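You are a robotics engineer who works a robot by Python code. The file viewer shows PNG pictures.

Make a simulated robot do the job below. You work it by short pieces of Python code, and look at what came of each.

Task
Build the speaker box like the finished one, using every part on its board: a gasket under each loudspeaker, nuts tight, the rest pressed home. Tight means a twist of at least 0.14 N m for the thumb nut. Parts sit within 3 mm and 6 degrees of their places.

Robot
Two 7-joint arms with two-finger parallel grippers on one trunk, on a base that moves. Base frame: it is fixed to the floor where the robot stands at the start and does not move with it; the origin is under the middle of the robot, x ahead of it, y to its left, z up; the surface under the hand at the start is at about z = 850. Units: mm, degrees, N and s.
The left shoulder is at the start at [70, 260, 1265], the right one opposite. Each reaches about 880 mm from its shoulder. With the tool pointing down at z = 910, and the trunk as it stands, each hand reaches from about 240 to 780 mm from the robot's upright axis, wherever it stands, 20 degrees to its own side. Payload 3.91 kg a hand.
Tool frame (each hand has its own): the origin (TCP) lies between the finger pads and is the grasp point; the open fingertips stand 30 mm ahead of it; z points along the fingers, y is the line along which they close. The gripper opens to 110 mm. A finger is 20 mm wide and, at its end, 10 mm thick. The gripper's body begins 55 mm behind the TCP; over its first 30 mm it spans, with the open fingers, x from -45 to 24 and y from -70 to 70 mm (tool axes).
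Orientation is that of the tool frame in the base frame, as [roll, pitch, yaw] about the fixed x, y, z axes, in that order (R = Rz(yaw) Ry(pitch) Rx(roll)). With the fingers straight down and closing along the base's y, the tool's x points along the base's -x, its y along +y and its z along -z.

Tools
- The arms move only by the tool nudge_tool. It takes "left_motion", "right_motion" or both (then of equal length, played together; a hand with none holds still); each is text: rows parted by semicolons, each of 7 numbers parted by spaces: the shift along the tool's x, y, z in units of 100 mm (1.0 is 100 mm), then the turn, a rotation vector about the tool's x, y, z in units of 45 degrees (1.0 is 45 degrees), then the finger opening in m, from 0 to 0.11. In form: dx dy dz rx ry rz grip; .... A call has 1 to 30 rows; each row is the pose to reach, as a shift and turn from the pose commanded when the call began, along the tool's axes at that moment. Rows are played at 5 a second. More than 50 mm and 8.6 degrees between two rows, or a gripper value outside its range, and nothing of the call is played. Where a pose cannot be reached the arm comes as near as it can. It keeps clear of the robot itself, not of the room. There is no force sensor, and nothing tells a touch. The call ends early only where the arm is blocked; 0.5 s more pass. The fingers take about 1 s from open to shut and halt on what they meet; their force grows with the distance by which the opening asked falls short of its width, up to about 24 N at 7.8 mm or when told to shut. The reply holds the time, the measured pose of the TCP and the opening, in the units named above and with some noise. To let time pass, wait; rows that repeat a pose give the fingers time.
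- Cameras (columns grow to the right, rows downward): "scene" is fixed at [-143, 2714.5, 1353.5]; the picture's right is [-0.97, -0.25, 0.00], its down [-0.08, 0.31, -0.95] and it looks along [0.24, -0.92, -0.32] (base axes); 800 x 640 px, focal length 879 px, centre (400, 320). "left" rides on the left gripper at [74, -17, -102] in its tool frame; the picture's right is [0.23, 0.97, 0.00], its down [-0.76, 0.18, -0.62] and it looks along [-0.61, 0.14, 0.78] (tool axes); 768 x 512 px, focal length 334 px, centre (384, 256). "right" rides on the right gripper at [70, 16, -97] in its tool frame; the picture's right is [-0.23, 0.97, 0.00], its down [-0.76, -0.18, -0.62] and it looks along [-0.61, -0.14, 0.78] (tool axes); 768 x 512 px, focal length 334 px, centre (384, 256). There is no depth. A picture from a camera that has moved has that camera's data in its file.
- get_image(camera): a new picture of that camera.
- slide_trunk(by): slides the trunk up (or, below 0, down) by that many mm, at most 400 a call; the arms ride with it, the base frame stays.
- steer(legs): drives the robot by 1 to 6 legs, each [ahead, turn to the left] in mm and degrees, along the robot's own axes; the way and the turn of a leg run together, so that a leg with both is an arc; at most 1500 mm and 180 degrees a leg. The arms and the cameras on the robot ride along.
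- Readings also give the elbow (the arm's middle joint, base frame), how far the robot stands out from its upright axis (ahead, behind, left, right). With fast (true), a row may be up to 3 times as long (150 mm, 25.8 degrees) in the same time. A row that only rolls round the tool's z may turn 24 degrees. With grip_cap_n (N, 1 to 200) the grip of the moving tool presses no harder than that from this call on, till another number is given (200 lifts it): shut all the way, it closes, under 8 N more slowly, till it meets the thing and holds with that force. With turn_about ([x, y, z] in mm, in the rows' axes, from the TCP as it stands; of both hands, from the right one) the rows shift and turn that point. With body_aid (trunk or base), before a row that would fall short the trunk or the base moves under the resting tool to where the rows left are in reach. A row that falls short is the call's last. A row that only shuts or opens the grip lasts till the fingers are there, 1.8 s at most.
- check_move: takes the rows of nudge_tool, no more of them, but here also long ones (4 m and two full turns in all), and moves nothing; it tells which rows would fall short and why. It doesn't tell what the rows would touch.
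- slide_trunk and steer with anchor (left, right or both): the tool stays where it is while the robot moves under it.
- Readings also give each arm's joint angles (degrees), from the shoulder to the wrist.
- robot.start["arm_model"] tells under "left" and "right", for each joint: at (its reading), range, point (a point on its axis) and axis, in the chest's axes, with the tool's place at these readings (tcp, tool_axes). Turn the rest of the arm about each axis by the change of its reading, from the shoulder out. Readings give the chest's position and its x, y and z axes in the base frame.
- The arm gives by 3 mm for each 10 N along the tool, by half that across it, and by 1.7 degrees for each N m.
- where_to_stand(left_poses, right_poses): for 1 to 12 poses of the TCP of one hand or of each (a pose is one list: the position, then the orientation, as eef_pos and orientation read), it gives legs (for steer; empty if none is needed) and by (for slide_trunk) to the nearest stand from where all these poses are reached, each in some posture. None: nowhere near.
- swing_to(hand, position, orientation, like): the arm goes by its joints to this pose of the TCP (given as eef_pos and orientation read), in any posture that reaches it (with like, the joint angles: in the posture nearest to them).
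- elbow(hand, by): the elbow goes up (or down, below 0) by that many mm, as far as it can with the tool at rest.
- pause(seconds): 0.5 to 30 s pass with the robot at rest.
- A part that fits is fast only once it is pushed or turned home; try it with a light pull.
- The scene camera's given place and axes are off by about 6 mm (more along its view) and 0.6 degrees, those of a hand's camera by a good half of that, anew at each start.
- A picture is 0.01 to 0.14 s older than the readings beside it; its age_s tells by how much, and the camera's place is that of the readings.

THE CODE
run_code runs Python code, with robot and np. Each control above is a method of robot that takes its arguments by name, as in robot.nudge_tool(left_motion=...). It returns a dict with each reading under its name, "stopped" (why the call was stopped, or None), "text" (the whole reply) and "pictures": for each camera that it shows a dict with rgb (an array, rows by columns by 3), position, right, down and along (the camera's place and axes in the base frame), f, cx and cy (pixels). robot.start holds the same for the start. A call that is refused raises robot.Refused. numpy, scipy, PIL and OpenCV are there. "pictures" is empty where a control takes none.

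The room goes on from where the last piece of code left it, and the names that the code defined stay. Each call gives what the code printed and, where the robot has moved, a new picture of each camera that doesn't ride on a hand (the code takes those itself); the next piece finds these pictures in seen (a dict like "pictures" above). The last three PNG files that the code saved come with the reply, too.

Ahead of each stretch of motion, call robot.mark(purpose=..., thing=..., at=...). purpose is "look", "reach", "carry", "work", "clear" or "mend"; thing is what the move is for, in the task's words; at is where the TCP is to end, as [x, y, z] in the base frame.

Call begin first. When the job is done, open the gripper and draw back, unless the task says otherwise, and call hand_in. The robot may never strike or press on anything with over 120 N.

Request:
begin()

```text
The code runs in /workdir/runs/start0.
time: 0.0
left_eef_pos: [295.0, 116.3, 1217.2]
left_orientation: [-179.9, 0.0, 180.0]
left_grip_width: 110.1
left_joint angles: [134.8, 20.6, -86.9, 140.9, -64.4, 39.6, -139.1]
left_elbow: [328.1, 363.0, 1523.9]
right_eef_pos: [335.5, -193.7, 1174.2]
right_orientation: [179.9, 0.1, 180.0]
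right_grip_width: 110.0
right_joint angles: [130.3, 32.5, -96.6, 143.8, -70.1, 31.9, -154.9]
right_elbow: [328.6, -442.7, 1478.1]
trunk travel left (down, up): [-775.0, 165.0]
robot x, y, heading: [2.8, -1.7, 0.0]
stands out: [409.0, 284.0, 435.0, 506.0]
chest position: [-0.9, 0.2, 1264.6]
chest axes: [[1.0, 0.0, -0.0001], [0.0, 1.0, 0.0], [0.0001, 0.0, 1.0]]
at 0 s; pictures: scene
```

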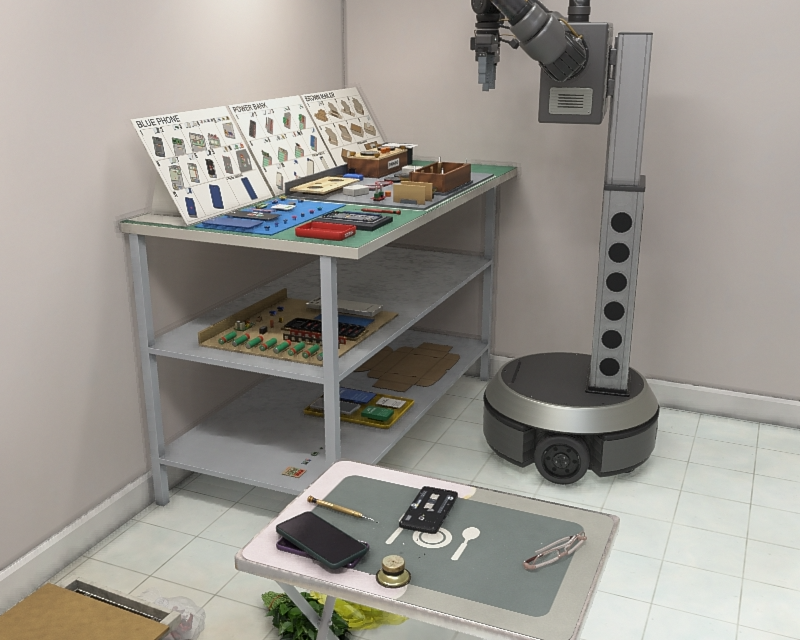

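```python
from PIL import Image
import cv2, json
print(robot.start.keys())
for k,v in robot.start.items():
    if k not in('pictures',): print(k, v)
def save(p,name,scale=1,crop=None):
    im=Image.fromarray(p['rgb'])
    if crop: im=im.crop(crop)
    if scale!=1: im=im.resize((int(im.width*scale),int(im.height*scale)),Image.LANCZOS)
    im.save(name)
L=robot.get_image(camera='left'); R=robot.get_image(camera='right')
print(L.keys())
pl=L['pictures']['left']; pr=R['pictures']['right']
print({k:v for k,v in pl.items() if k!='rgb'})
print({k:v for k,v in pr.items() if k!='rgb'})
save(pl,'l0.png',2); save(pr,'r0.png',2)
ps=robot.start['pictures']['scene']
save(ps,'s0.png',4,(260,70,540,270))
```

```text
dict_keys(['stopped', 'text', 'time', 'left_eef_pos', 'left_orientation', 'left_grip_width', 'left_joint angles', 'left_elbow', 'right_eef_pos', 'right_orientation', 'right_grip_width', 'right_joint angles', 'right_elbow', 'trunk travel left (down, up)', 'robot x, y, heading', 'stands out', 'chest position', 'chest axes', 'pictures', 'arm_model'])
stopped None
text time: 0.0
left_eef_pos: [295.0, 116.3, 1217.2]
left_orientation: [-179.9, 0.0, 180.0]
left_grip_width: 110.1
left_joint angles: [134.8, 20.6, -86.9, 140.9, -64.4, 39.6, -139.1]
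left_elbow: [328.1, 363.0, 1523.9]
right_eef_pos: [335.5, -193.7, 1174.2]
right_orientation: [179.9, 0.1, 180.0]
right_grip_width: 110.0
right_joint angles: [130.3, 32.5, -96.6, 143.8, -70.1, 31.9, -154.9]
right_elbow: [328.6, -442.7, 1478.1]
trunk travel left (down, up): [-775.0, 165.0]
robot x, y, heading: [2.8, -1.7, 0.0]
stands out: [409.0, 284.0, 435.0, 506.0]
chest position: [-0.9, 0.2, 1264.6]
chest axes: [[1.0, 0.0, -0.0001], [0.0, 1.0, 0.0], [0.0001, 0.0, 1.0]]
time 0.0
left_eef_pos [295.0, 116.3, 1217.2]
left_orientation [-179.9, 0.0, 180.0]
left_grip_width 110.1
left_joint angles [134.8, 20.6, -86.9, 140.9, -64.4, 39.6, -139.1]
left_elbow [328.1, 363.0, 1523.9]
right_eef_pos [335.5, -193.7, 1174.2]
right_orientation [179.9, 0.1, 180.0]
right_grip_width 110.0
right_joint angles [130.3, 32.5, -96.6, 143.8, -70.1, 31.9, -154.9]
right_elbow [328.6, -442.7, 1478.1]
trunk travel left (down, up) [-775.0, 165.0]
robot x, y, heading [2.8, -1.7, 0.0]
stands out [409.0, 284.0, 435.0, 506.0]
chest position [-0.9, 0.2, 1264.6]
chest axes [[1.0, 0.0, -0.0001], [0.0, 1.0, 0.0], [0.0001, 0.0, 1.0]]
arm_model {'left': {'at': [134.83, 20.64, -86.88, 140.92, -64.45, 39.64, -139.1], 'range': [[-66.0, 170.0], [-23.0, 147.0], [-147.0, 147.0], [2.0, 144.0], [-84.0, 84.0], [-115.0, 115.0], [-172.0, 172.0]], 'point': [[69.8, 187.8, 0.1], [69.8, 260.2, 0.1], [145.2, 300.2, 75.0], [327.5, 364.6, 258.7], [256.9, 148.8, 201.6], [294.3, 116.4, 141.9], [294.3, 116.3, 86.9]], 'axis': [[0.0, -1.0, 0.0], [-0.7052, 0.0, 0.7091], [-0.6636, -0.3525, -0.6599], [0.7177, -0.051, -0.6945], [-0.5822, 0.5032, -0.6386], [0.6542, 0.7563, -0.0005], [-0.0003, 0.001, 1.0]], 'slides': [False, False, False, False, False, False, False], 'tcp': [294.4, 116.2, -48.1], 'tool_axes': [[-1.0, -0.0006, -0.0003], [-0.0006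, 1.0, -0.001], [0.0003, -0.001, -1.0]]}, 'right': {'at': [130.34, 32.55, -96.55, 143.81, -70.07, 31.92, -154.95], 'range': [[-66.0, 170.0], [-23.0, 147.0], [-147.0, 147.0], [2.0, 144.0], [-84.0, 84.0], [-115.0, 115.0], [-172.0, 172.0]], 'point': [[69.8, -187.7, 0.1], [69.8, -260.1, 0.1], [142.8, -321.2, 62.1], [327.9, -437.7, 214.6], [297.3, -211.1, 164.4], [334.5, -193.5, 98.7], [334.7, -193.4, 43.7]], 'axis': [[0.0, -1.0, 0.0], [0.6474, 0.0, -0.7621], [0.6424, -0.5379, 0.5458], [-0.5964, 0.0962, 0.7969], [0.7677, 0.3583, 0.5313], [-0.4236, 0.9058, 0.0012], [0.0022, 0.0024, -1.0]], 'slides': [False, False, False, False, False, False, False], 'tcp': [334.9, -193.1, -91.3], 'tool_axes': [[-1.0, -0.0002, -0.0022], [-0.0002, 1.0, 0.0024], [0.0022, 0.0024, -1.0]]}}
dict_keys(['stopped', 'text', 'taken', 'pictures'])
{'position': array([ 221.2,   99.9, 1319.7]), 'right': array([-0.2279,  0.9737, -0.0018]), 'down': array([0.7617, 0.1794, 0.6226]), 'along': array([ 0.6065,  0.1406, -0.7826]), 'f': 333.8, 'cx': 384.0, 'cy': 256.0, 'age_s': 0.091}
{'position': array([ 264.8, -176.8, 1270. ]), 'right': array([0.2283, 0.9736, 0.0016]), 'down': array([ 0.7605, -0.1794,  0.6241]), 'along': array([ 0.6079, -0.1412, -0.7814]), 'f': 333.8, 'cx': 384.0, 'cy': 256.0, 'age_s': 0.102}
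at 0 s; pictures: l0.png, r0.png, s0.png
```

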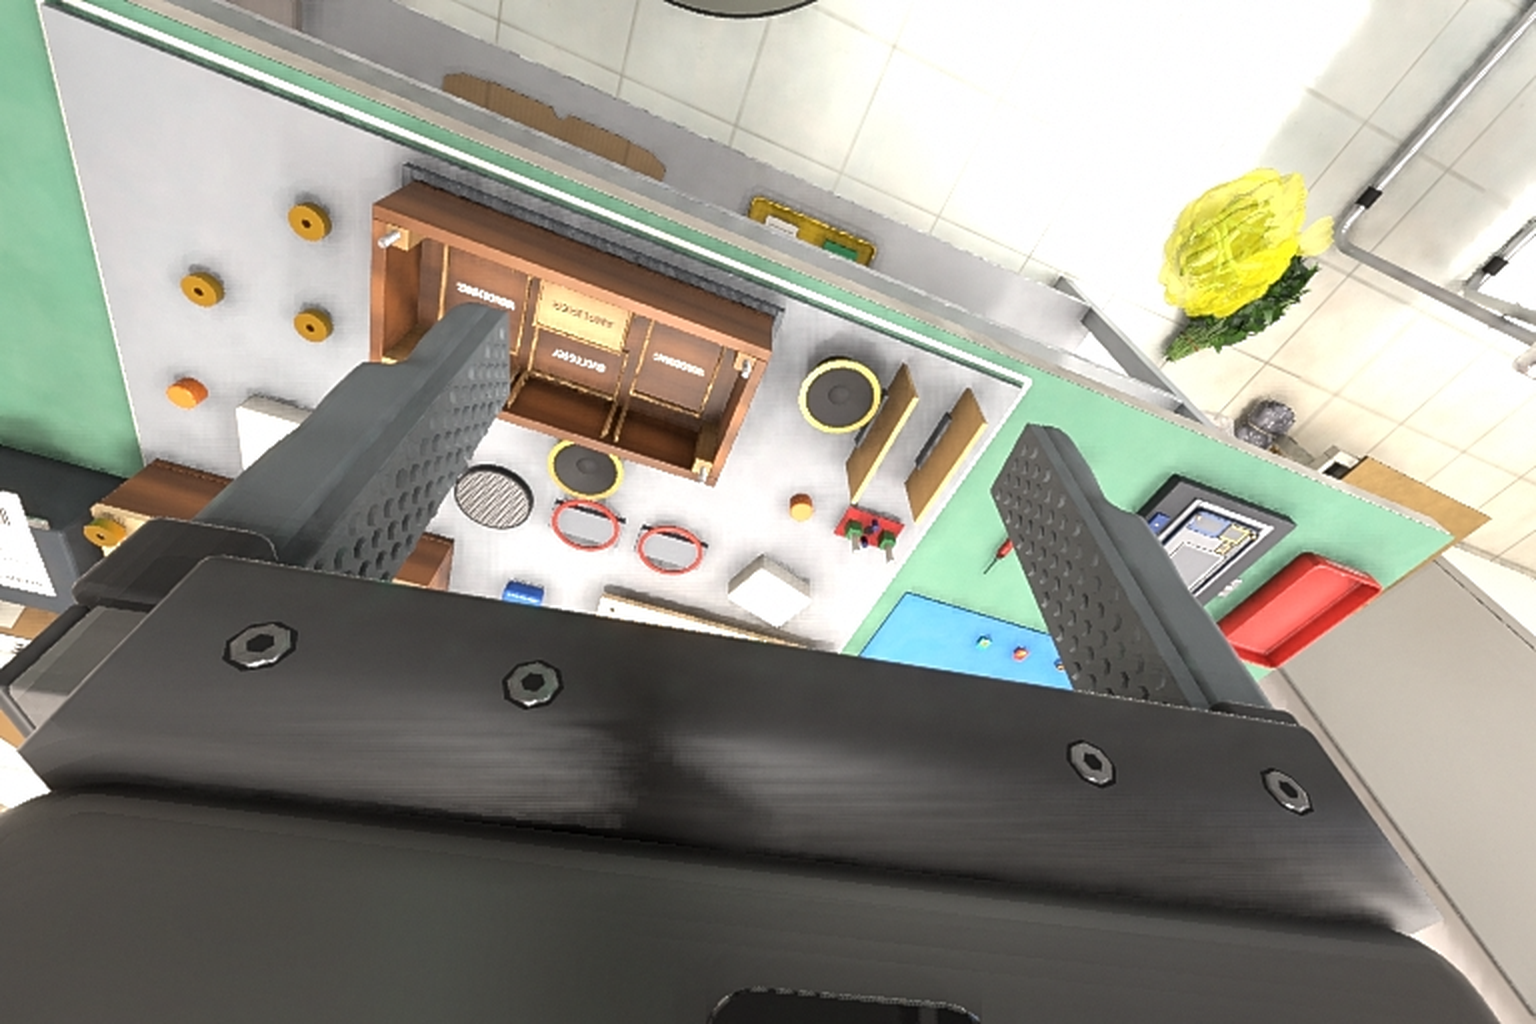

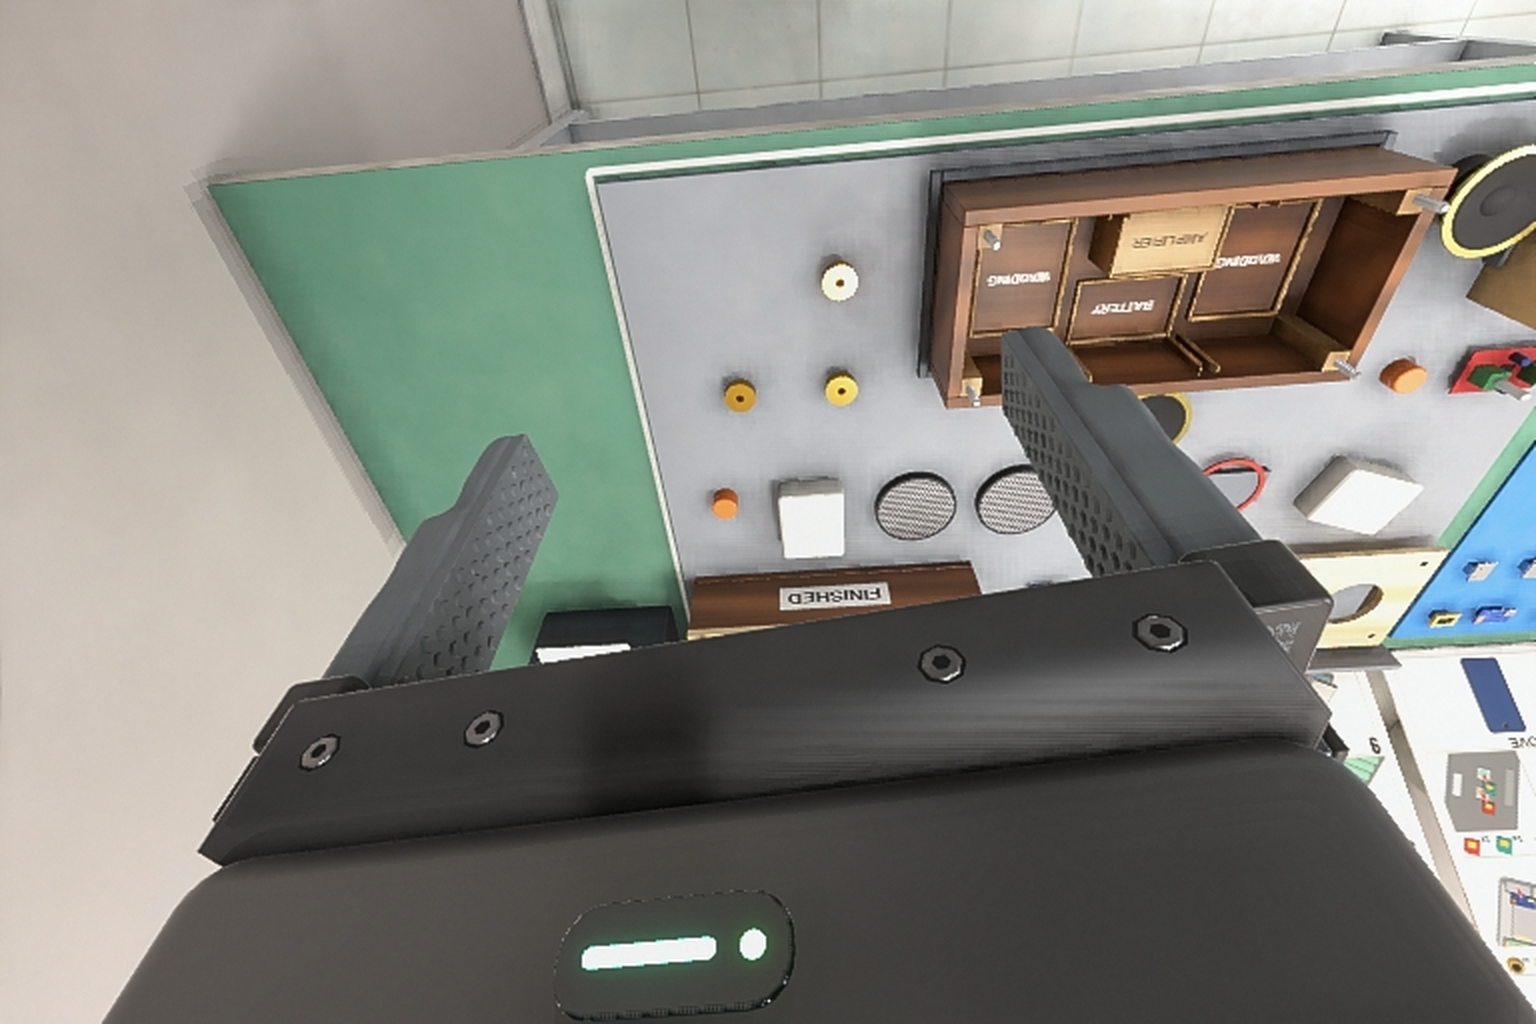

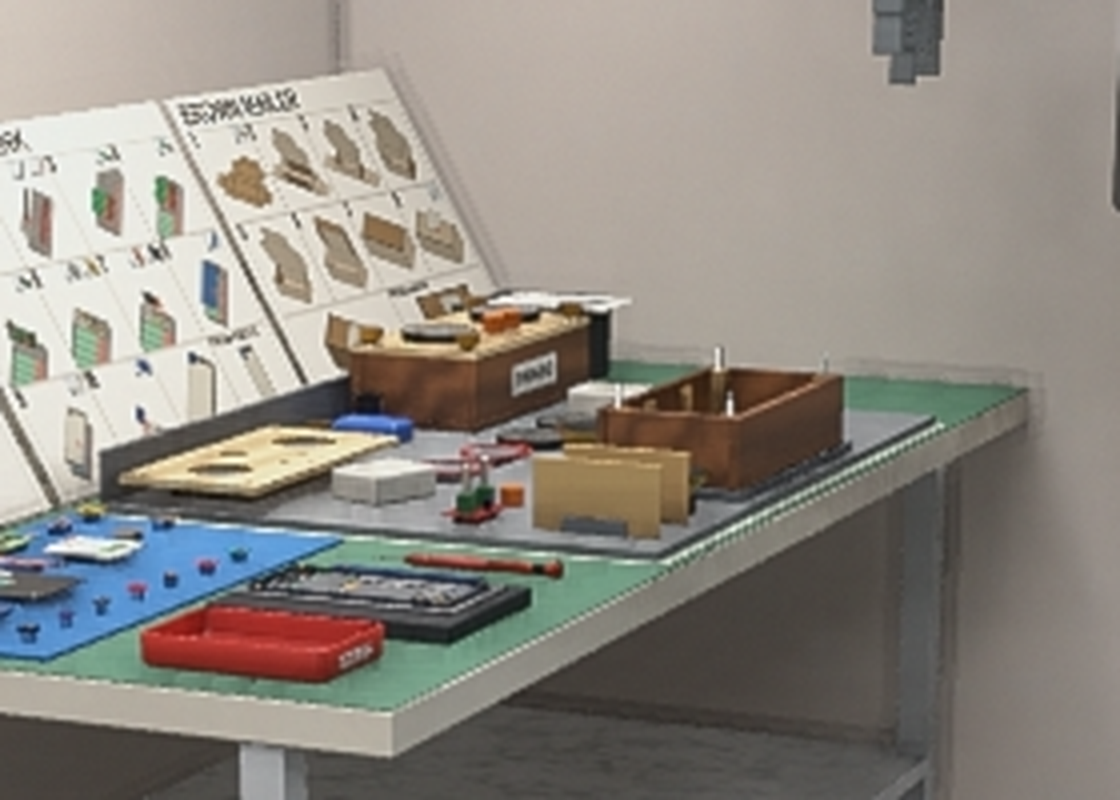

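```python
from scipy.spatial.transform import Rotation as Rot
from PIL import ImageDraw
def proj(p,P):
    P=np.asarray(P,float); d=P-p['position']
    z=d@p['along']
    return np.stack([p['cx']+p['f']*(d@p['right'])/z, p['cy']+p['f']*(d@p['down'])/z],-1)
def ray(p,u,v):
    d=p['along']+(u-p['cx'])/p['f']*p['right']+(v-p['cy'])/p['f']*p['down']
    return d/np.linalg.norm(d)
def bp(p,u,v,z):
    d=ray(p,u,v); t=(z-p['position'][2])/d[2]
    return p['position']+t*d
def tri(obs):
    A=np.zeros((3,3)); b=np.zeros(3)
    for p,u,v in obs:
        d=ray(p,u,v); M=np.eye(3)-np.outer(d,d); A+=M; b+=M@p['position']
    X=np.linalg.solve(A,b)
    return X,[np.round(proj(p,X)-[u,v],1) for p,u,v in obs]
def ortho(p,z,xr,yr,s=2,name=None,grid=50):
    # image: up = +x, left = +y
    xs=np.arange(xr[1],xr[0],-1/s); ys=np.arange(yr[1],yr[0],-1/s)
    X,Y=np.meshgrid(xs,ys,indexing='ij')
    P=np.stack([X,Y,np.full_like(X,z)],-1)
    uv=proj(p,P).astype(np.float32)
    im=cv2.remap(p['rgb'],uv[...,0]-0.5,uv[...,1]-0.5,cv2.INTER_CUBIC)
    im=Image.fromarray(im)
    if grid:
        d=ImageDraw.Draw(im,'RGBA')
        for x in np.arange(np.ceil(xr[0]/grid)*grid,xr[1],grid):
            r=(xr[1]-x)*s; d.line([(0,r),(im.width,r)],fill=(0,255,255,70)); d.text((2,r+1),'%g'%x,fill=(255,0,255,255))
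        for y in np.arange(np.ceil(yr[0]/grid)*grid,yr[1],grid):
            c=(yr[1]-y)*s; d.line([(c,0),(c,im.height)],fill=(0,255,255,70)); d.text((c+2,2),'%g'%y,fill=(255,0,255,255))
    if name: im.save(name)
    return im
ortho(pl,855,(250,850),(-450,450),1.7,'ol.png')
ortho(pr,855,(250,850),(-450,450),1.7,'or.png')
# triangulate some
print('nut',tri([(pl,309/2,222/2),(pr,839/2,282/2)]))
print('nut',tri([(pl,201/2,289/2),(pr,740/2,397/2)]))
print('nut',tri([(pl,312/2,326/2),(pr,841/2,391/2)]))
print('knob',tri([(pl,185/2,394/2),(pr,725/2,506/2)]))
print('knob',tri([(pl,801/2,508/2),(pr,1406/2,378/2)]))
print('board corner',tri([(pl,45/2,3/2),(pr,591/2,173/2)]))
print('box corner',tri([(pl,373/2,205/2),(pr,964/2,211/2)]))
print('box corner',tri([(pl,771/2,347/2),(pr,1455/2,169/2)]))
print('box corner',tri([(pl,714/2,486/2),(pr,1347/2,379/2)]))
```

```text
nut (array([ 414.53665039, -167.03243459,  857.77564339]), [array([0.2, 2.6]), array([-0.6, -2.7])])
nut (array([ 476.36101726, -246.02168271,  862.26723564]), [array([0. , 1.8]), array([-0.4, -1.8])])
nut (array([ 489.41442796, -177.90112548,  859.03264538]), [array([-0.1,  1.7]), array([-0.4, -1.8])])
knob (array([ 567.26565979, -281.49112774,  862.01041264]), [array([-0.1,  0.7]), array([-0.1, -0.8])])
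knob (array([583.1564951 , 214.57652326, 839.94194307]), [array([-0.1,  0.7]), array([-0.2, -0.9])])
board corner (array([ 325.32754291, -295.56802331,  847.14040688]), [array([0.7, 1.7]), array([-0.6, -1.4])])
box corner (array([ 375.13355283, -100.24907589,  907.56144613]), [array([0.2, 2.6]), array([-0.5, -2.9])])
box corner (array([414.38650721, 145.80284323, 895.65686894]), [array([-0.5,  2.9]), array([-0.1, -4.1])])
box corner (array([534.91005305, 128.77086479, 895.63439905]), [array([-0. ,  0.4]), array([-0.1, -0.5])])
at 0 s; pictures: ol.png, or.png
```

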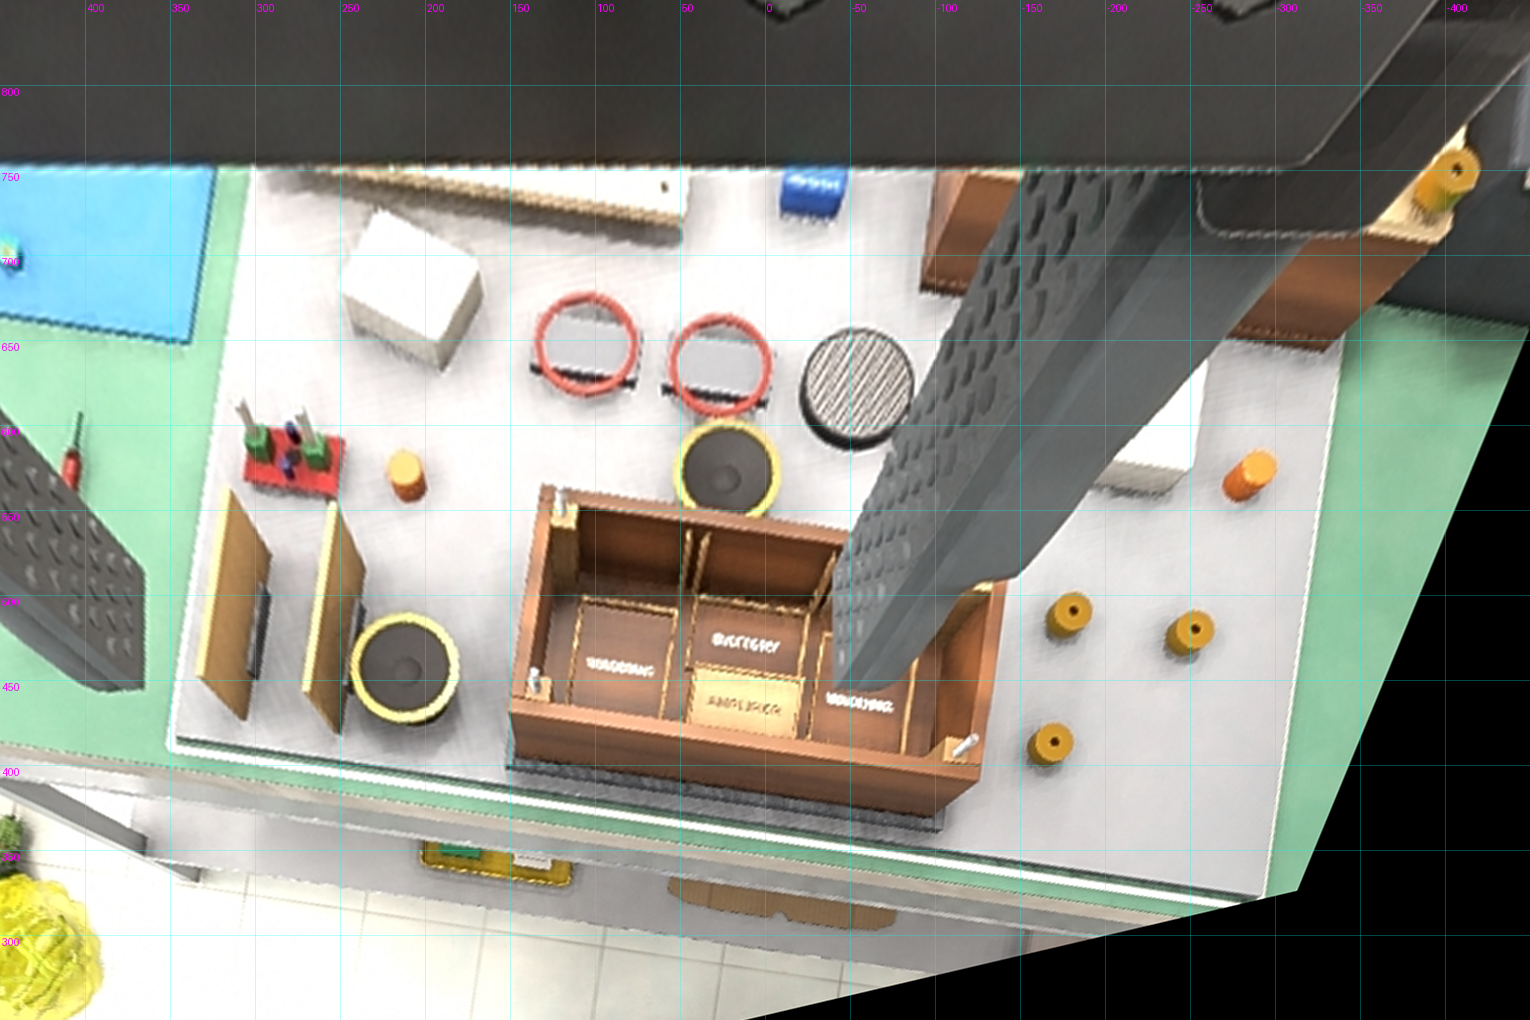

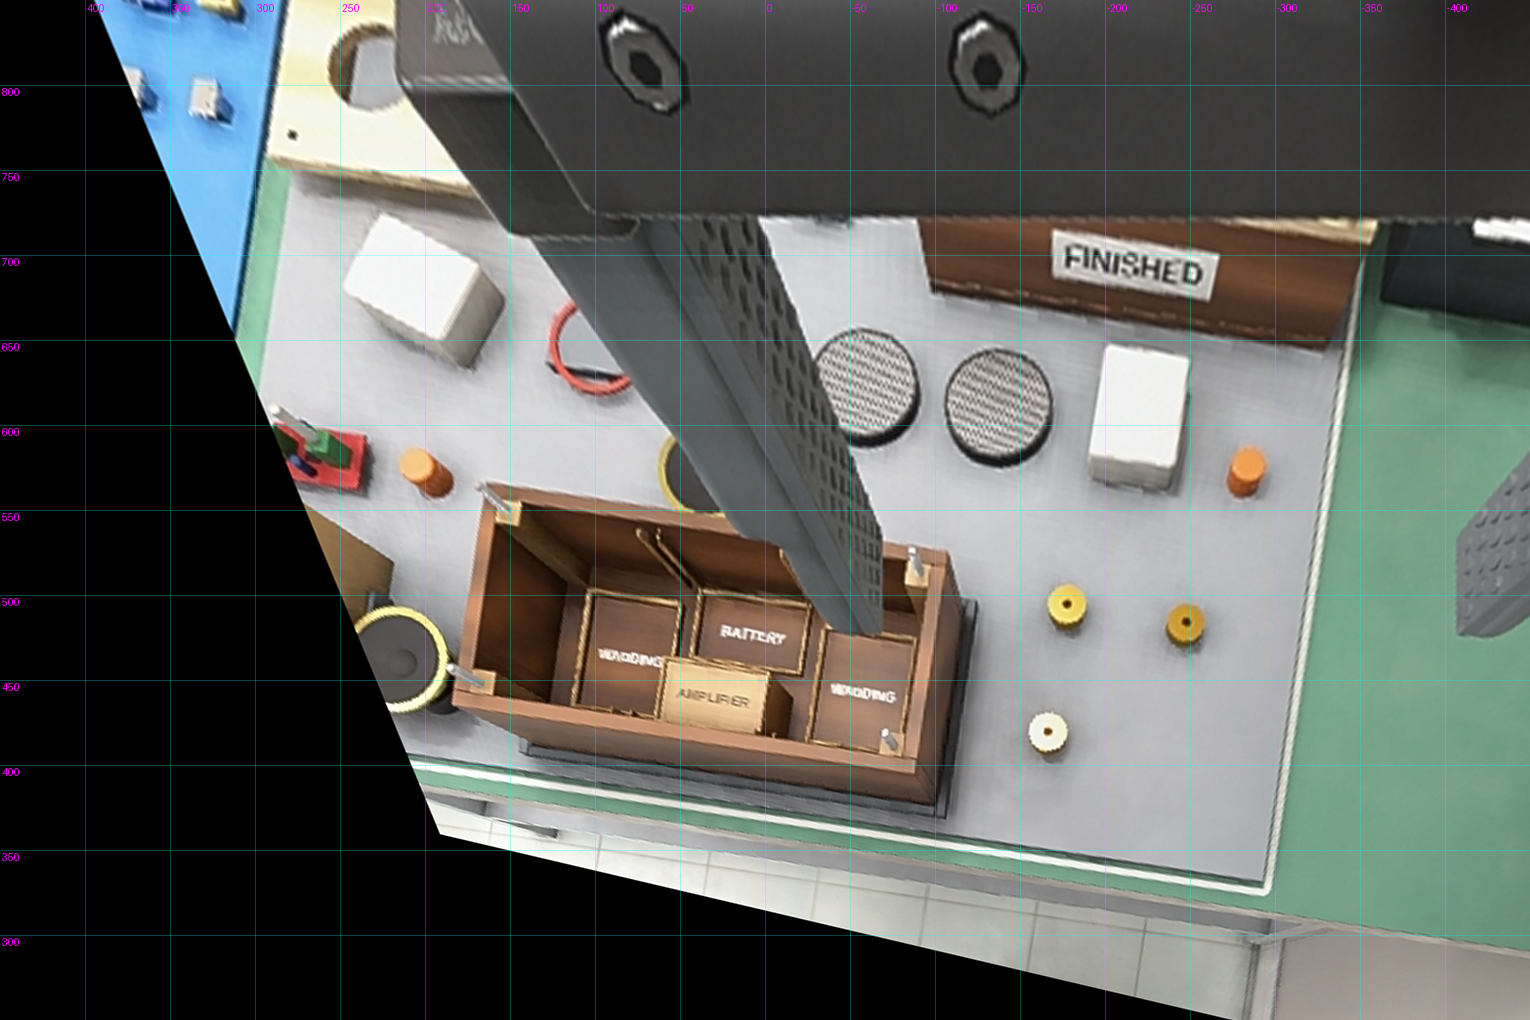

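```python
import time
R0=np.diag([-1.,1,-1])
def Rz(a): return Rot.from_euler('z',a,degrees=True).as_matrix()
def Ry(a): return Rot.from_euler('y',a,degrees=True).as_matrix()
def Rx(a): return Rot.from_euler('x',a,degrees=True).as_matrix()
def Rd(yaw,tilt=0): return Rz(yaw)@Ry(-tilt)@R0   # tilt>0: fingers lean forward
def rpy2R(o): return Rot.from_euler('xyz',o,degrees=True).as_matrix()
def R2rpy(R): return Rot.from_matrix(R).as_euler('xyz',degrees=True)
for i in range(4):
    a=robot.get_image(camera='left'); p=a['pictures']['left']; print(p['position'],p['along'],p['right'],p['age_s'])
print(a['text']); print(a['taken'])
cmd={h:[np.array(robot.start[h+'_eef_pos']),rpy2R(robot.start[h+'_orientation']),0.11] for h in('left','right')}
def rows_of(h,poses,base=None):
    p0,Rc,_=base or cmd[h]
    out=[]
    for p,R,g in poses:
        d=Rc.T@(np.asarray(p,float)-p0)/100
        r=np.degrees(Rot.from_matrix(Rc.T@R).as_rotvec())/45
        out.append(' '.join('%.5f'%v for v in [*d,*r,g]))
    return '; '.join(out)
def chk(h,poses):
    r=robot.check_move(**{h+'_motion':rows_of(h,poses)}); print(r['text'])
chk('right',[([620,-215,1060],Rd(-8),.11)])
chk('left',[([640,190,1060],Rd(-8),.11)])
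chk('left',[([800,170,890],Rd(-8),.11)])
chk('left',[([740,-30,890],Rd(-8),.11)])
chk('right',[([740,-30,890],Rd(-8),.11)])
```

```text
[ 221.2   99.9 1319.7] [ 0.6065  0.1406 -0.7826] [-0.2279  0.9737 -0.0018] 0.091
[ 221.2   99.9 1319.7] [ 0.6065  0.1406 -0.7826] [-0.2279  0.9737 -0.0018] 0.091
[ 221.2   99.9 1319.7] [ 0.6065  0.1406 -0.7826] [-0.2279  0.9737 -0.0018] 0.091
[ 221.2   99.9 1319.7] [ 0.6065  0.1406 -0.7826] [-0.2279  0.9737 -0.0018] 0.091
taken

right hand would fall short: row 1 (row 1: joint 3, 7 at its end (1 is at the shoulder); short by 176.0 mm and 4.0 degrees; another posture of the arm reaches the last pose; with body_aid the robot looks for a place from which the rows are in reach)
left hand would fall short: row 1 (row 1: joint 3, 7 at its end (1 is at the shoulder); short by 206.0 mm and 5.0 degrees; another posture of the arm reaches the last pose; with body_aid the robot looks for a place from which the rows are in reach)
left hand would fall short: row 1 (row 1: joint 3, 7 at its end (1 is at the shoulder); short by 380.0 mm and 5.0 degrees; no clear posture reaches the last pose from here; it does with the base 100.0 mm ahead and 0.0 to the left and the trunk moved by -150.0; with body_aid the robot looks for a place from which the rows are in reach)
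left hand would fall short: row 1 (row 1: joint 3, 7 at its end (1 is at the shoulder); short by 240.0 mm and 4.0 degrees; no clear posture reaches the last pose from here; it does with the base 100.0 mm ahead and 0.0 to the left and the trunk moved by -150.0; with body_aid the robot looks for a place from which the rows are in reach)
right hand would fall short: row 1 (row 1: joint 3, 7 at its end (1 is at the shoulder); short by 215.0 mm and 3.0 degrees; no clear posture reaches the last pose from here; it does with the base 100.0 mm ahead and 0.0 to the left; with body_aid the robot looks for a place from which the rows are in reach)
at 0 s; pictures: scene
```

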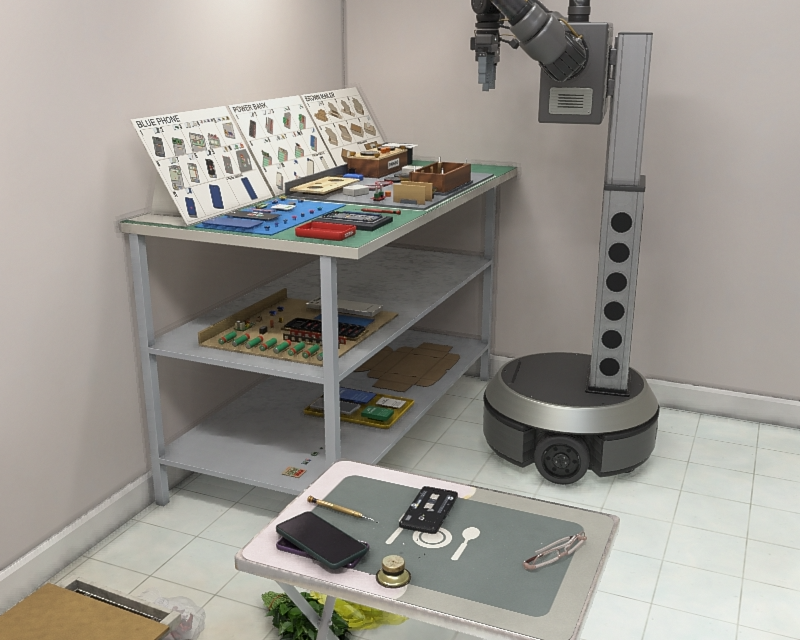

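```python
from scipy.optimize import least_squares
AM=robot.start['arm_model']
chest={'p':np.array(robot.start['chest position']),'R':np.array(robot.start['chest axes']).T}
def rodr(a,t):
    K=np.array([[0,-a[2],a[1]],[a[2],0,-a[0]],[-a[1],a[0],0]])
    return np.eye(3)+np.sin(t)*K+(1-np.cos(t))*K@K
MOD={}
for h in AM:
    m=AM[h]; ax=np.array(m['axis']); ax/=np.linalg.norm(ax,axis=1)[:,None]
    Rt=Rot.from_matrix(np.array(m['tool_axes']).T).as_matrix()
    MOD[h]=dict(at=np.array(m['at']),rng=np.array(m['range']),pt=np.array(m['point']),ax=ax,tcp=np.array(m['tcp']),Rt=Rt)
def fk(h,q,full=False,ch=None):
    ch=ch or chest
    m=MOD[h]; R=np.eye(3); t=np.zeros(3); pts=[]; axs=[]
    for i in range(7):
        pts.append(R@m['pt'][i]+t); axs.append(R@m['ax'][i])
        Ri=rodr(m['ax'][i],np.radians(q[i]-m['at'][i])); ti=m['pt'][i]-Ri@m['pt'][i]
        t=R@ti+t; R=R@Ri
    p=ch['R']@(R@m['tcp']+t)+ch['p']; Rt=ch['R']@R@m['Rt']
    if full: return p,Rt,np.array(pts)@ch['R'].T+ch['p'],np.array(axs)@ch['R'].T
    return p,Rt
def jac(h,q,ch=None):
    p,R,pts,axs=fk(h,q,True,ch)
    J=np.zeros((6,7))
    for i in range(7):
        J[:3,i]=np.cross(axs[i],p-pts[i]); J[3:,i]=axs[i]*200
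    return p,R,J*np.pi/180,pts
def ik(h,p,R,q0,ch=None,it=100,center=0.0):
    m=MOD[h]; lo,hi=m['rng'][:,0],m['rng'][:,1]; q=np.clip(np.array(q0,float),lo,hi)
    for k in range(it):
        pc,Rc,J,pts=jac(h,q,ch)
        e=np.r_[p-pc,200*Rot.from_matrix(R@Rc.T).as_rotvec()]
        if np.linalg.norm(e)<0.05 and (center==0 or k>it*0.7): break
        free=np.ones(7,bool)
        for _ in range(3):
            Jf=J*free
            Ji=Jf.T@np.linalg.inv(Jf@Jf.T+0.01*np.eye(6))
            dq=Ji@e
            if center and k<it*0.7:
                x=(q-(lo+hi)/2)/((hi-lo)/2); g=-center*x**5*free
                dq+=g-Ji@(Jf@g)
            bad=((q<=lo+1e-6)&(dq<0))|((q>=hi-1e-6)&(dq>0))
            if not bad.any(): break
            free&=~bad
        s=np.abs(dq).max()
        if s>12: dq*=12/s
        q=np.clip(q+dq,lo,hi)
    pc,Rc,J,pts=jac(h,q,ch)
    e=np.r_[p-pc,200*Rot.from_matrix(R@Rc.T).as_rotvec()]
    return q,np.linalg.norm(e),pts
def margin(h,q):
    r=MOD[h]['rng']; return np.minimum(q-r[:,0],r[:,1]-q)
def sols(h,p,R,ch=None,n=30,center=10,show=True):
    rng=np.random.default_rng(0); out=[]
    r=MOD[h]['rng']
    for i in range(n):
        q,e,pts=ik(h,np.array(p,float),R,rng.uniform(r[:,0],r[:,1]),ch,center=center)
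        if e<0.5 and not any(np.abs(q-o[0]).max()<15 for o in out): out.append((q,pts[3]))
    out.sort(key=lambda o:-margin(h,o[0]).min())
    if show:
        for q,el in out: print('  ',np.round(q),'elbow',np.round(el),'margin %.0f'%margin(h,q).min())
    return out
for h in MOD:
    p,R,pts,axs=fk(h,np.zeros(7),True); print(h,np.round(p),np.round(R,2)); print(np.round(pts)); print(np.round(axs,2))
def chz(dz,dx=0): return {'p':np.array([-0.9+dx,0.2,1264.6+dz]),'R':np.eye(3)}
for dz in (0,-150):
  for yaw in (-8,82,-98,172):
    print('dz',dz,'yaw',yaw); sols('left',[500,100,900],Rd(yaw),chz(dz),n=15)
```

```text
left [ 69. 260. 387.] [[-1.  0.  0.]
 [ 0.  1.  0.]
 [-0.  0. -1.]]
[[  69.  188. 1265.]
 [  69.  260. 1265.]
 [  69.  260. 1151.]
 [ 100.  260.  886.]
 [  69.  260.  654.]
 [  69.  260.  577.]
 [  69.  260.  522.]]
[[ 0. -1.  0.]
 [ 1.  0.  0.]
 [-0.  0.  1.]
 [ 0. -1.  0.]
 [ 1.  0.  0.]
 [ 0. -1.  0.]
 [-0. -0.  1.]]
right [  69. -260.  387.] [[-1. -0.  0.]
 [-0.  1.  0.]
 [-0.  0. -1.]]
[[  69. -188. 1265.]
 [  69. -260. 1265.]
 [  69. -260. 1151.]
 [ 100. -260.  886.]
 [  69. -260.  654.]
 [  69. -260.  577.]
 [  69. -260.  522.]]
[[ 0. -1.  0.]
 [-1.  0. -0.]
 [ 0.  0. -1.]
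 [ 0. -1. -0.]
 [-1. -0. -0.]
 [ 0. -1. -0.]
 [ 0.  0. -1.]]
dz 0 yaw -8
dz 0 yaw 82
   [  92.   11. -114.   95.  -66.   -0. -105.] elbow [ 446.  307. 1263.] margin 18
dz 0 yaw -98
dz 0 yaw 172
   [  91.   12. -113.   95.  -67.   -1.  -15.] elbow [ 446.  308. 1260.] margin 17
dz -150 yaw -8
dz -150 yaw 82
   [ 113.   12. -115.  104.  -66.   17.  -98.] elbow [ 421.  312. 1247.] margin 18
dz -150 yaw -98
dz -150 yaw 172
   [ 112.   12. -114.  103.  -66.   17.   -8.] elbow [ 422.  312. 1245.] margin 18
at 0 s; pictures: none, as the robot has not moved
```

```python
def best(h,p,R,ch,seeds):
    bq=None;bm=-1;be=1e9
    for s in seeds:
        q,e,pts=ik(h,np.array(p,float),R,s,ch,it=60,center=10)
        if e<0.5:
            m=margin(h,q).min()
            if m>bm: bm=m;bq=q
        be=min(be,e)
    return bq,bm,be
seeds=[[92,11,-114,95,-66,0,-15],[70,40,-70,80,-50,-30,0],[30,10,0,60,0,-90,0],[80,20,-90,40,-70,0,100],[80,20,-90,40,-70,0,-100]]
T=[('left',[470,310,900],172),('left',[450,-25,910],172),('left',[430,10,920],172),('left',[675,205,880],60),('left',[735,-25,880],172),('left',[790,165,885],172),('left',[640,25,880],172),
   ('right',[735,-25,880],172),('right',[480,-245,880],172),('right',[410,130,940],172),('right',[520,115,940],172),('right',[690,-130,1050],-98)]
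for dx in (0,50):
  for dz in (0,-100,-200):
    print('dx',dx,'dz',dz)
    for h,p,y in T:
        q,m,e=best(h,p,Rd(y),chz(dz,dx),seeds)
        print('   ',h,p,y, (np.round(q),round(m)) if q is not None else 'short %.0f'%e)
save(ps,'s1.png',3,(420,300,700,520))
print(bp(ps,484,400,190),bp(ps,659,405,190))
print('shelf',bp(ps,490,342,150),bp(ps,340,478,150))
print('table corners',bp(ps,358,248,848),bp(ps,518,167,848),bp(pr,210/2,184/2,848),bp(pl,1454/2,535/2,848))
```

```text
dx 0 dz 0
    left [470, 310, 900] 172 (array([  90.,   43., -112.,  108.,  -69.,   -7.,  -34.]), 15)
    left [450, -25, 910] 172 (array([  92.,   -6., -113.,   91.,  -67.,    2.,   -1.]), 17)
    left [430, 10, 920] 172 (array([  94.,   -1., -113.,  102.,  -66.,   -0.,    4.]), 18)
    left [675, 205, 880] 60 (array([  49.,   -4.,  -12.,   52.,   30., -102.,   41.]), 13)
    left [735, -25, 880] 172 short 56
    left [790, 165, 885] 172 short 59
    left [640, 25, 880] 172 (array([  85.,  -18., -135.,   29.,  -60.,   34.,  -40.]), 5)
    right [735, -25, 880] 172 short 40
    right [480, -245, 880] 172 (array([  87.,   33., -112.,  105.,  -68.,   -8.,  -12.]), 16)
    right [410, 130, 940] 172 (array([  95.,  -22., -110.,   81.,  -69.,    8.,   22.]), 1)
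    right [520, 115, 940] 172 (array([  93.,  -23., -114.,   54.,  -71.,   17.,   -3.]), 0)
    right [690, -130, 1050] -98 (array([ 105.,   -7., -143.,   40.,  -61.,   50., -119.]), 4)
dx 0 dz -100
    left [470, 310, 900] 172 (array([ 107.,   44., -117.,  116.,  -72.,    5.,  -28.]), 12)
    left [450, -25, 910] 172 (array([ 107.,   -5., -111.,   98.,  -65.,   14.,    6.]), 18)
    left [430, 10, 920] 172 (array([ 109.,   -0., -111.,  108.,  -64.,   12.,   10.]), 20)
    left [675, 205, 880] 60 (array([ 102.,    6., -137.,   53.,  -57.,   35., -156.]), 10)
    left [735, -25, 880] 172 short 41
    left [790, 165, 885] 172 short 42
    left [640, 25, 880] 172 (array([  97.,  -13., -125.,   41.,  -69.,   32.,  -40.]), 10)
    right [735, -25, 880] 172 short 21
    right [480, -245, 880] 172 (array([ 103.,   34., -116.,  113.,  -69.,    3.,   -5.]), 15)
    right [410, 130, 940] 172 (array([ 112.,  -21., -108.,   87.,  -65.,   21.,   27.]), 2)
    right [520, 115, 940] 172 (array([ 108.,  -22., -116.,   62.,  -68.,   30.,    4.]), 1)
    right [690, -130, 1050] -98 (array([  92.,  -17.,  -23.,    5.,   73., -115.,   42.]), 0)
dx 0 dz -200
    left [470, 310, 900] 172 (array([ 123.,   42., -120.,  117.,  -74.,   19.,  -27.]), 10)
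    left [450, -25, 910] 172 (array([ 121.,   -4., -109.,   99.,  -64.,   27.,    7.]), 19)
    left [430, 10, 920] 172 (array([ 123.,    1., -108.,  109.,  -63.,   26.,   10.]), 21)
    left [675, 205, 880] 60 (array([ 113.,    5., -141.,   56.,  -59.,   45., -156.]), 6)
    left [735, -25, 880] 172 short 38
    left [790, 165, 885] 172 short 36
    left [640, 25, 880] 172 (array([ 109.,  -13., -131.,   47.,  -68.,   44.,  -36.]), 10)
    right [735, -25, 880] 172 short 14
    right [480, -245, 880] 172 (array([ 119.,   34., -117.,  116.,  -70.,   17.,   -3.]), 14)
    right [410, 130, 940] 172 (array([ 126.,  -19., -106.,   87.,  -63.,   35.,   28.]), 4)
    right [520, 115, 940] 172 (array([ 122.,  -23., -119.,   62.,  -65.,   45.,    6.]), 0)
    right [690, -130, 1050] -98 short 39
dx 50 dz 0
    left [470, 310, 900] 172 (array([  90.,   47., -113.,  120.,  -70.,  -11.,  -27.]), 14)
    left [450, -25, 910] 172 (array([  93.,   -7., -113.,  102.,  -67.,   -2.,   10.]), 16)
    left [430, 10, 920] 172 (array([  95.,   -3., -114.,  112.,  -66.,   -4.,   15.]), 18)
    left [675, 205, 880] 60 (array([  92.,   13., -126.,   64.,  -57.,   16., -154.]), 18)
    left [735, -25, 880] 172 short 28
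    left [790, 165, 885] 172 short 14
    left [640, 25, 880] 172 (array([  85.,   -6., -113.,   54.,  -69.,    9.,  -36.]), 15)
    right [735, -25, 880] 172 (array([  66.,  -17.,  -10.,   15.,  -16.,  -82., -136.]), 6)
    right [480, -245, 880] 172 (array([  87.,   36., -113.,  116.,  -68.,  -13.,   -4.]), 16)
    right [410, 130, 940] 172 (array([  96.,  -23., -109.,   91.,  -68.,    5.,   32.]), 0)
    right [520, 115, 940] 172 (array([  95.,  -20., -112.,   71.,  -69.,   12.,   10.]), 3)
    right [690, -130, 1050] -98 (array([ 108.,    4., -124.,   62.,  -69.,   31., -113.]), 15)
dx 50 dz -100
    left [470, 310, 900] 172 (array([ 108.,   47., -117.,  127.,  -72.,    2.,  -20.]), 12)
    left [450, -25, 910] 172 (array([ 108.,   -6., -110.,  109.,  -64.,   10.,   16.]), 17)
    left [430, 10, 920] 172 (array([ 110.,   -2., -109.,  118.,  -63.,    9.,   20.]), 21)
    left [675, 205, 880] 60 (array([ 103.,   14., -126.,   72.,  -62.,   22., -151.]), 21)
    left [735, -25, 880] 172 short 18
    left [790, 165, 885] 172 (array([ 76., -11.,  -3.,  14.,  25., -90., 158.]), 12)
    left [640, 25, 880] 172 (array([  99.,   -4., -116.,   65.,  -69.,   20.,  -27.]), 15)
    right [735, -25, 880] 172 (array([  74.,  -15.,   -3.,   17.,  -49.,  -92., -107.]), 8)
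    right [480, -245, 880] 172 (array([ 104.,   36., -116.,  125.,  -69.,   -0.,    4.]), 15)
    right [410, 130, 940] 172 (array([ 113.,  -21., -105.,   97.,  -64.,   19.,   37.]), 2)
    right [520, 115, 940] 172 (array([ 110.,  -19., -112.,   77.,  -66.,   24.,   16.]), 4)
    right [690, -130, 1050] -98 (array([ 119.,    1., -131.,   60.,  -69.,   45., -114.]), 15)
dx 50 dz -200
    left [470, 310, 900] 172 (array([ 125.,   46., -118.,  129.,  -74.,   18.,  -19.]), 10)
    left [450, -25, 910] 172 (array([ 122.,   -4., -106.,  110.,  -62.,   24.,   17.]), 19)
    left [430, 10, 920] 172 (array([ 124.,    1., -104.,  118.,  -62.,   23.,   21.]), 22)
    left [675, 205, 880] 60 (array([ 115.,   13., -129.,   75.,  -64.,   32., -150.]), 18)
    left [735, -25, 880] 172 short 15
    left [790, 165, 885] 172 (array([  84.,  -11.,   -7.,   14.,   35., -100.,  149.]), 12)
    left [640, 25, 880] 172 (array([ 112.,   -5., -119.,   68.,  -69.,   32.,  -24.]), 15)
    right [735, -25, 880] 172 (array([  77.,  -19.,   13.,   27.,  -50., -112., -108.]), 3)
    right [480, -245, 880] 172 (array([ 120.,   36., -115.,  128.,  -70.,   15.,    6.]), 14)
    right [410, 130, 940] 172 (array([ 128.,  -19., -101.,   96.,  -61.,   33.,   38.]), 4)
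    right [520, 115, 940] 172 (array([ 124.,  -19., -112.,   77.,  -64.,   39.,   16.]), 4)
    right [690, -130, 1050] -98 (array([ 129.,   -7., -147.,   51.,  -66.,   67., -120.]), 0)
[247.38609846  92.86008924 190.        ] [-305.03224672   -8.01994553  190.        ]
shelf [ 329.61213989 -569.21664112  150.        ] [564.16679525 636.12656585 150.        ]
table corners [460.80572379 765.78696954 848.        ] [ 248.9331515  -578.73013444  848.        ] [ 281.62674978 -512.59105581  848.        ] [467.59722212 809.1916957  848.        ]
at 0 s; pictures: s1.png
```

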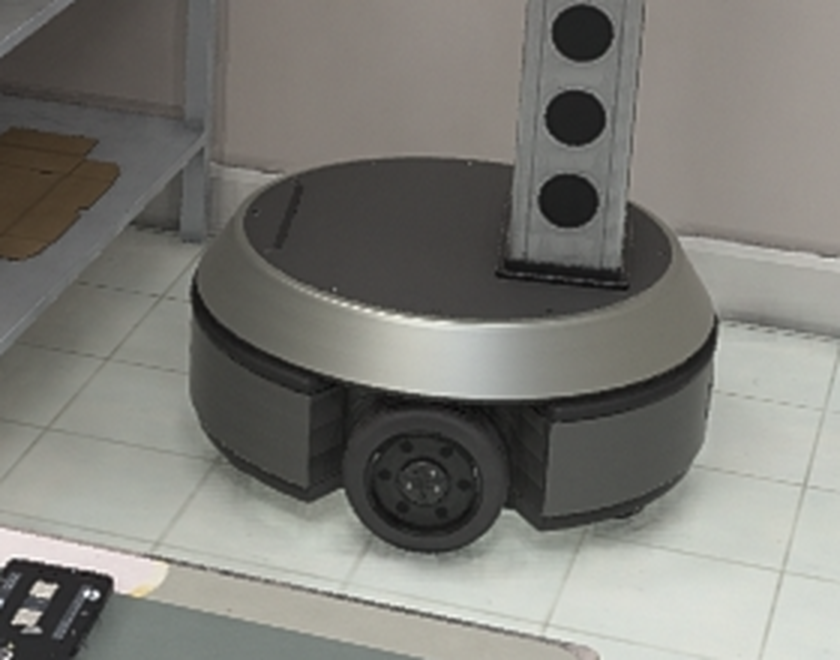

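```python
save(ps,'a.png',6,(280,350,430,520))
save(pl,'b.png',5,(340,60,640,240))
save(pr,'c.png',5,(200,0,400,120))
```

```text
at 0 s; pictures: a.png, b.png, c.png
```

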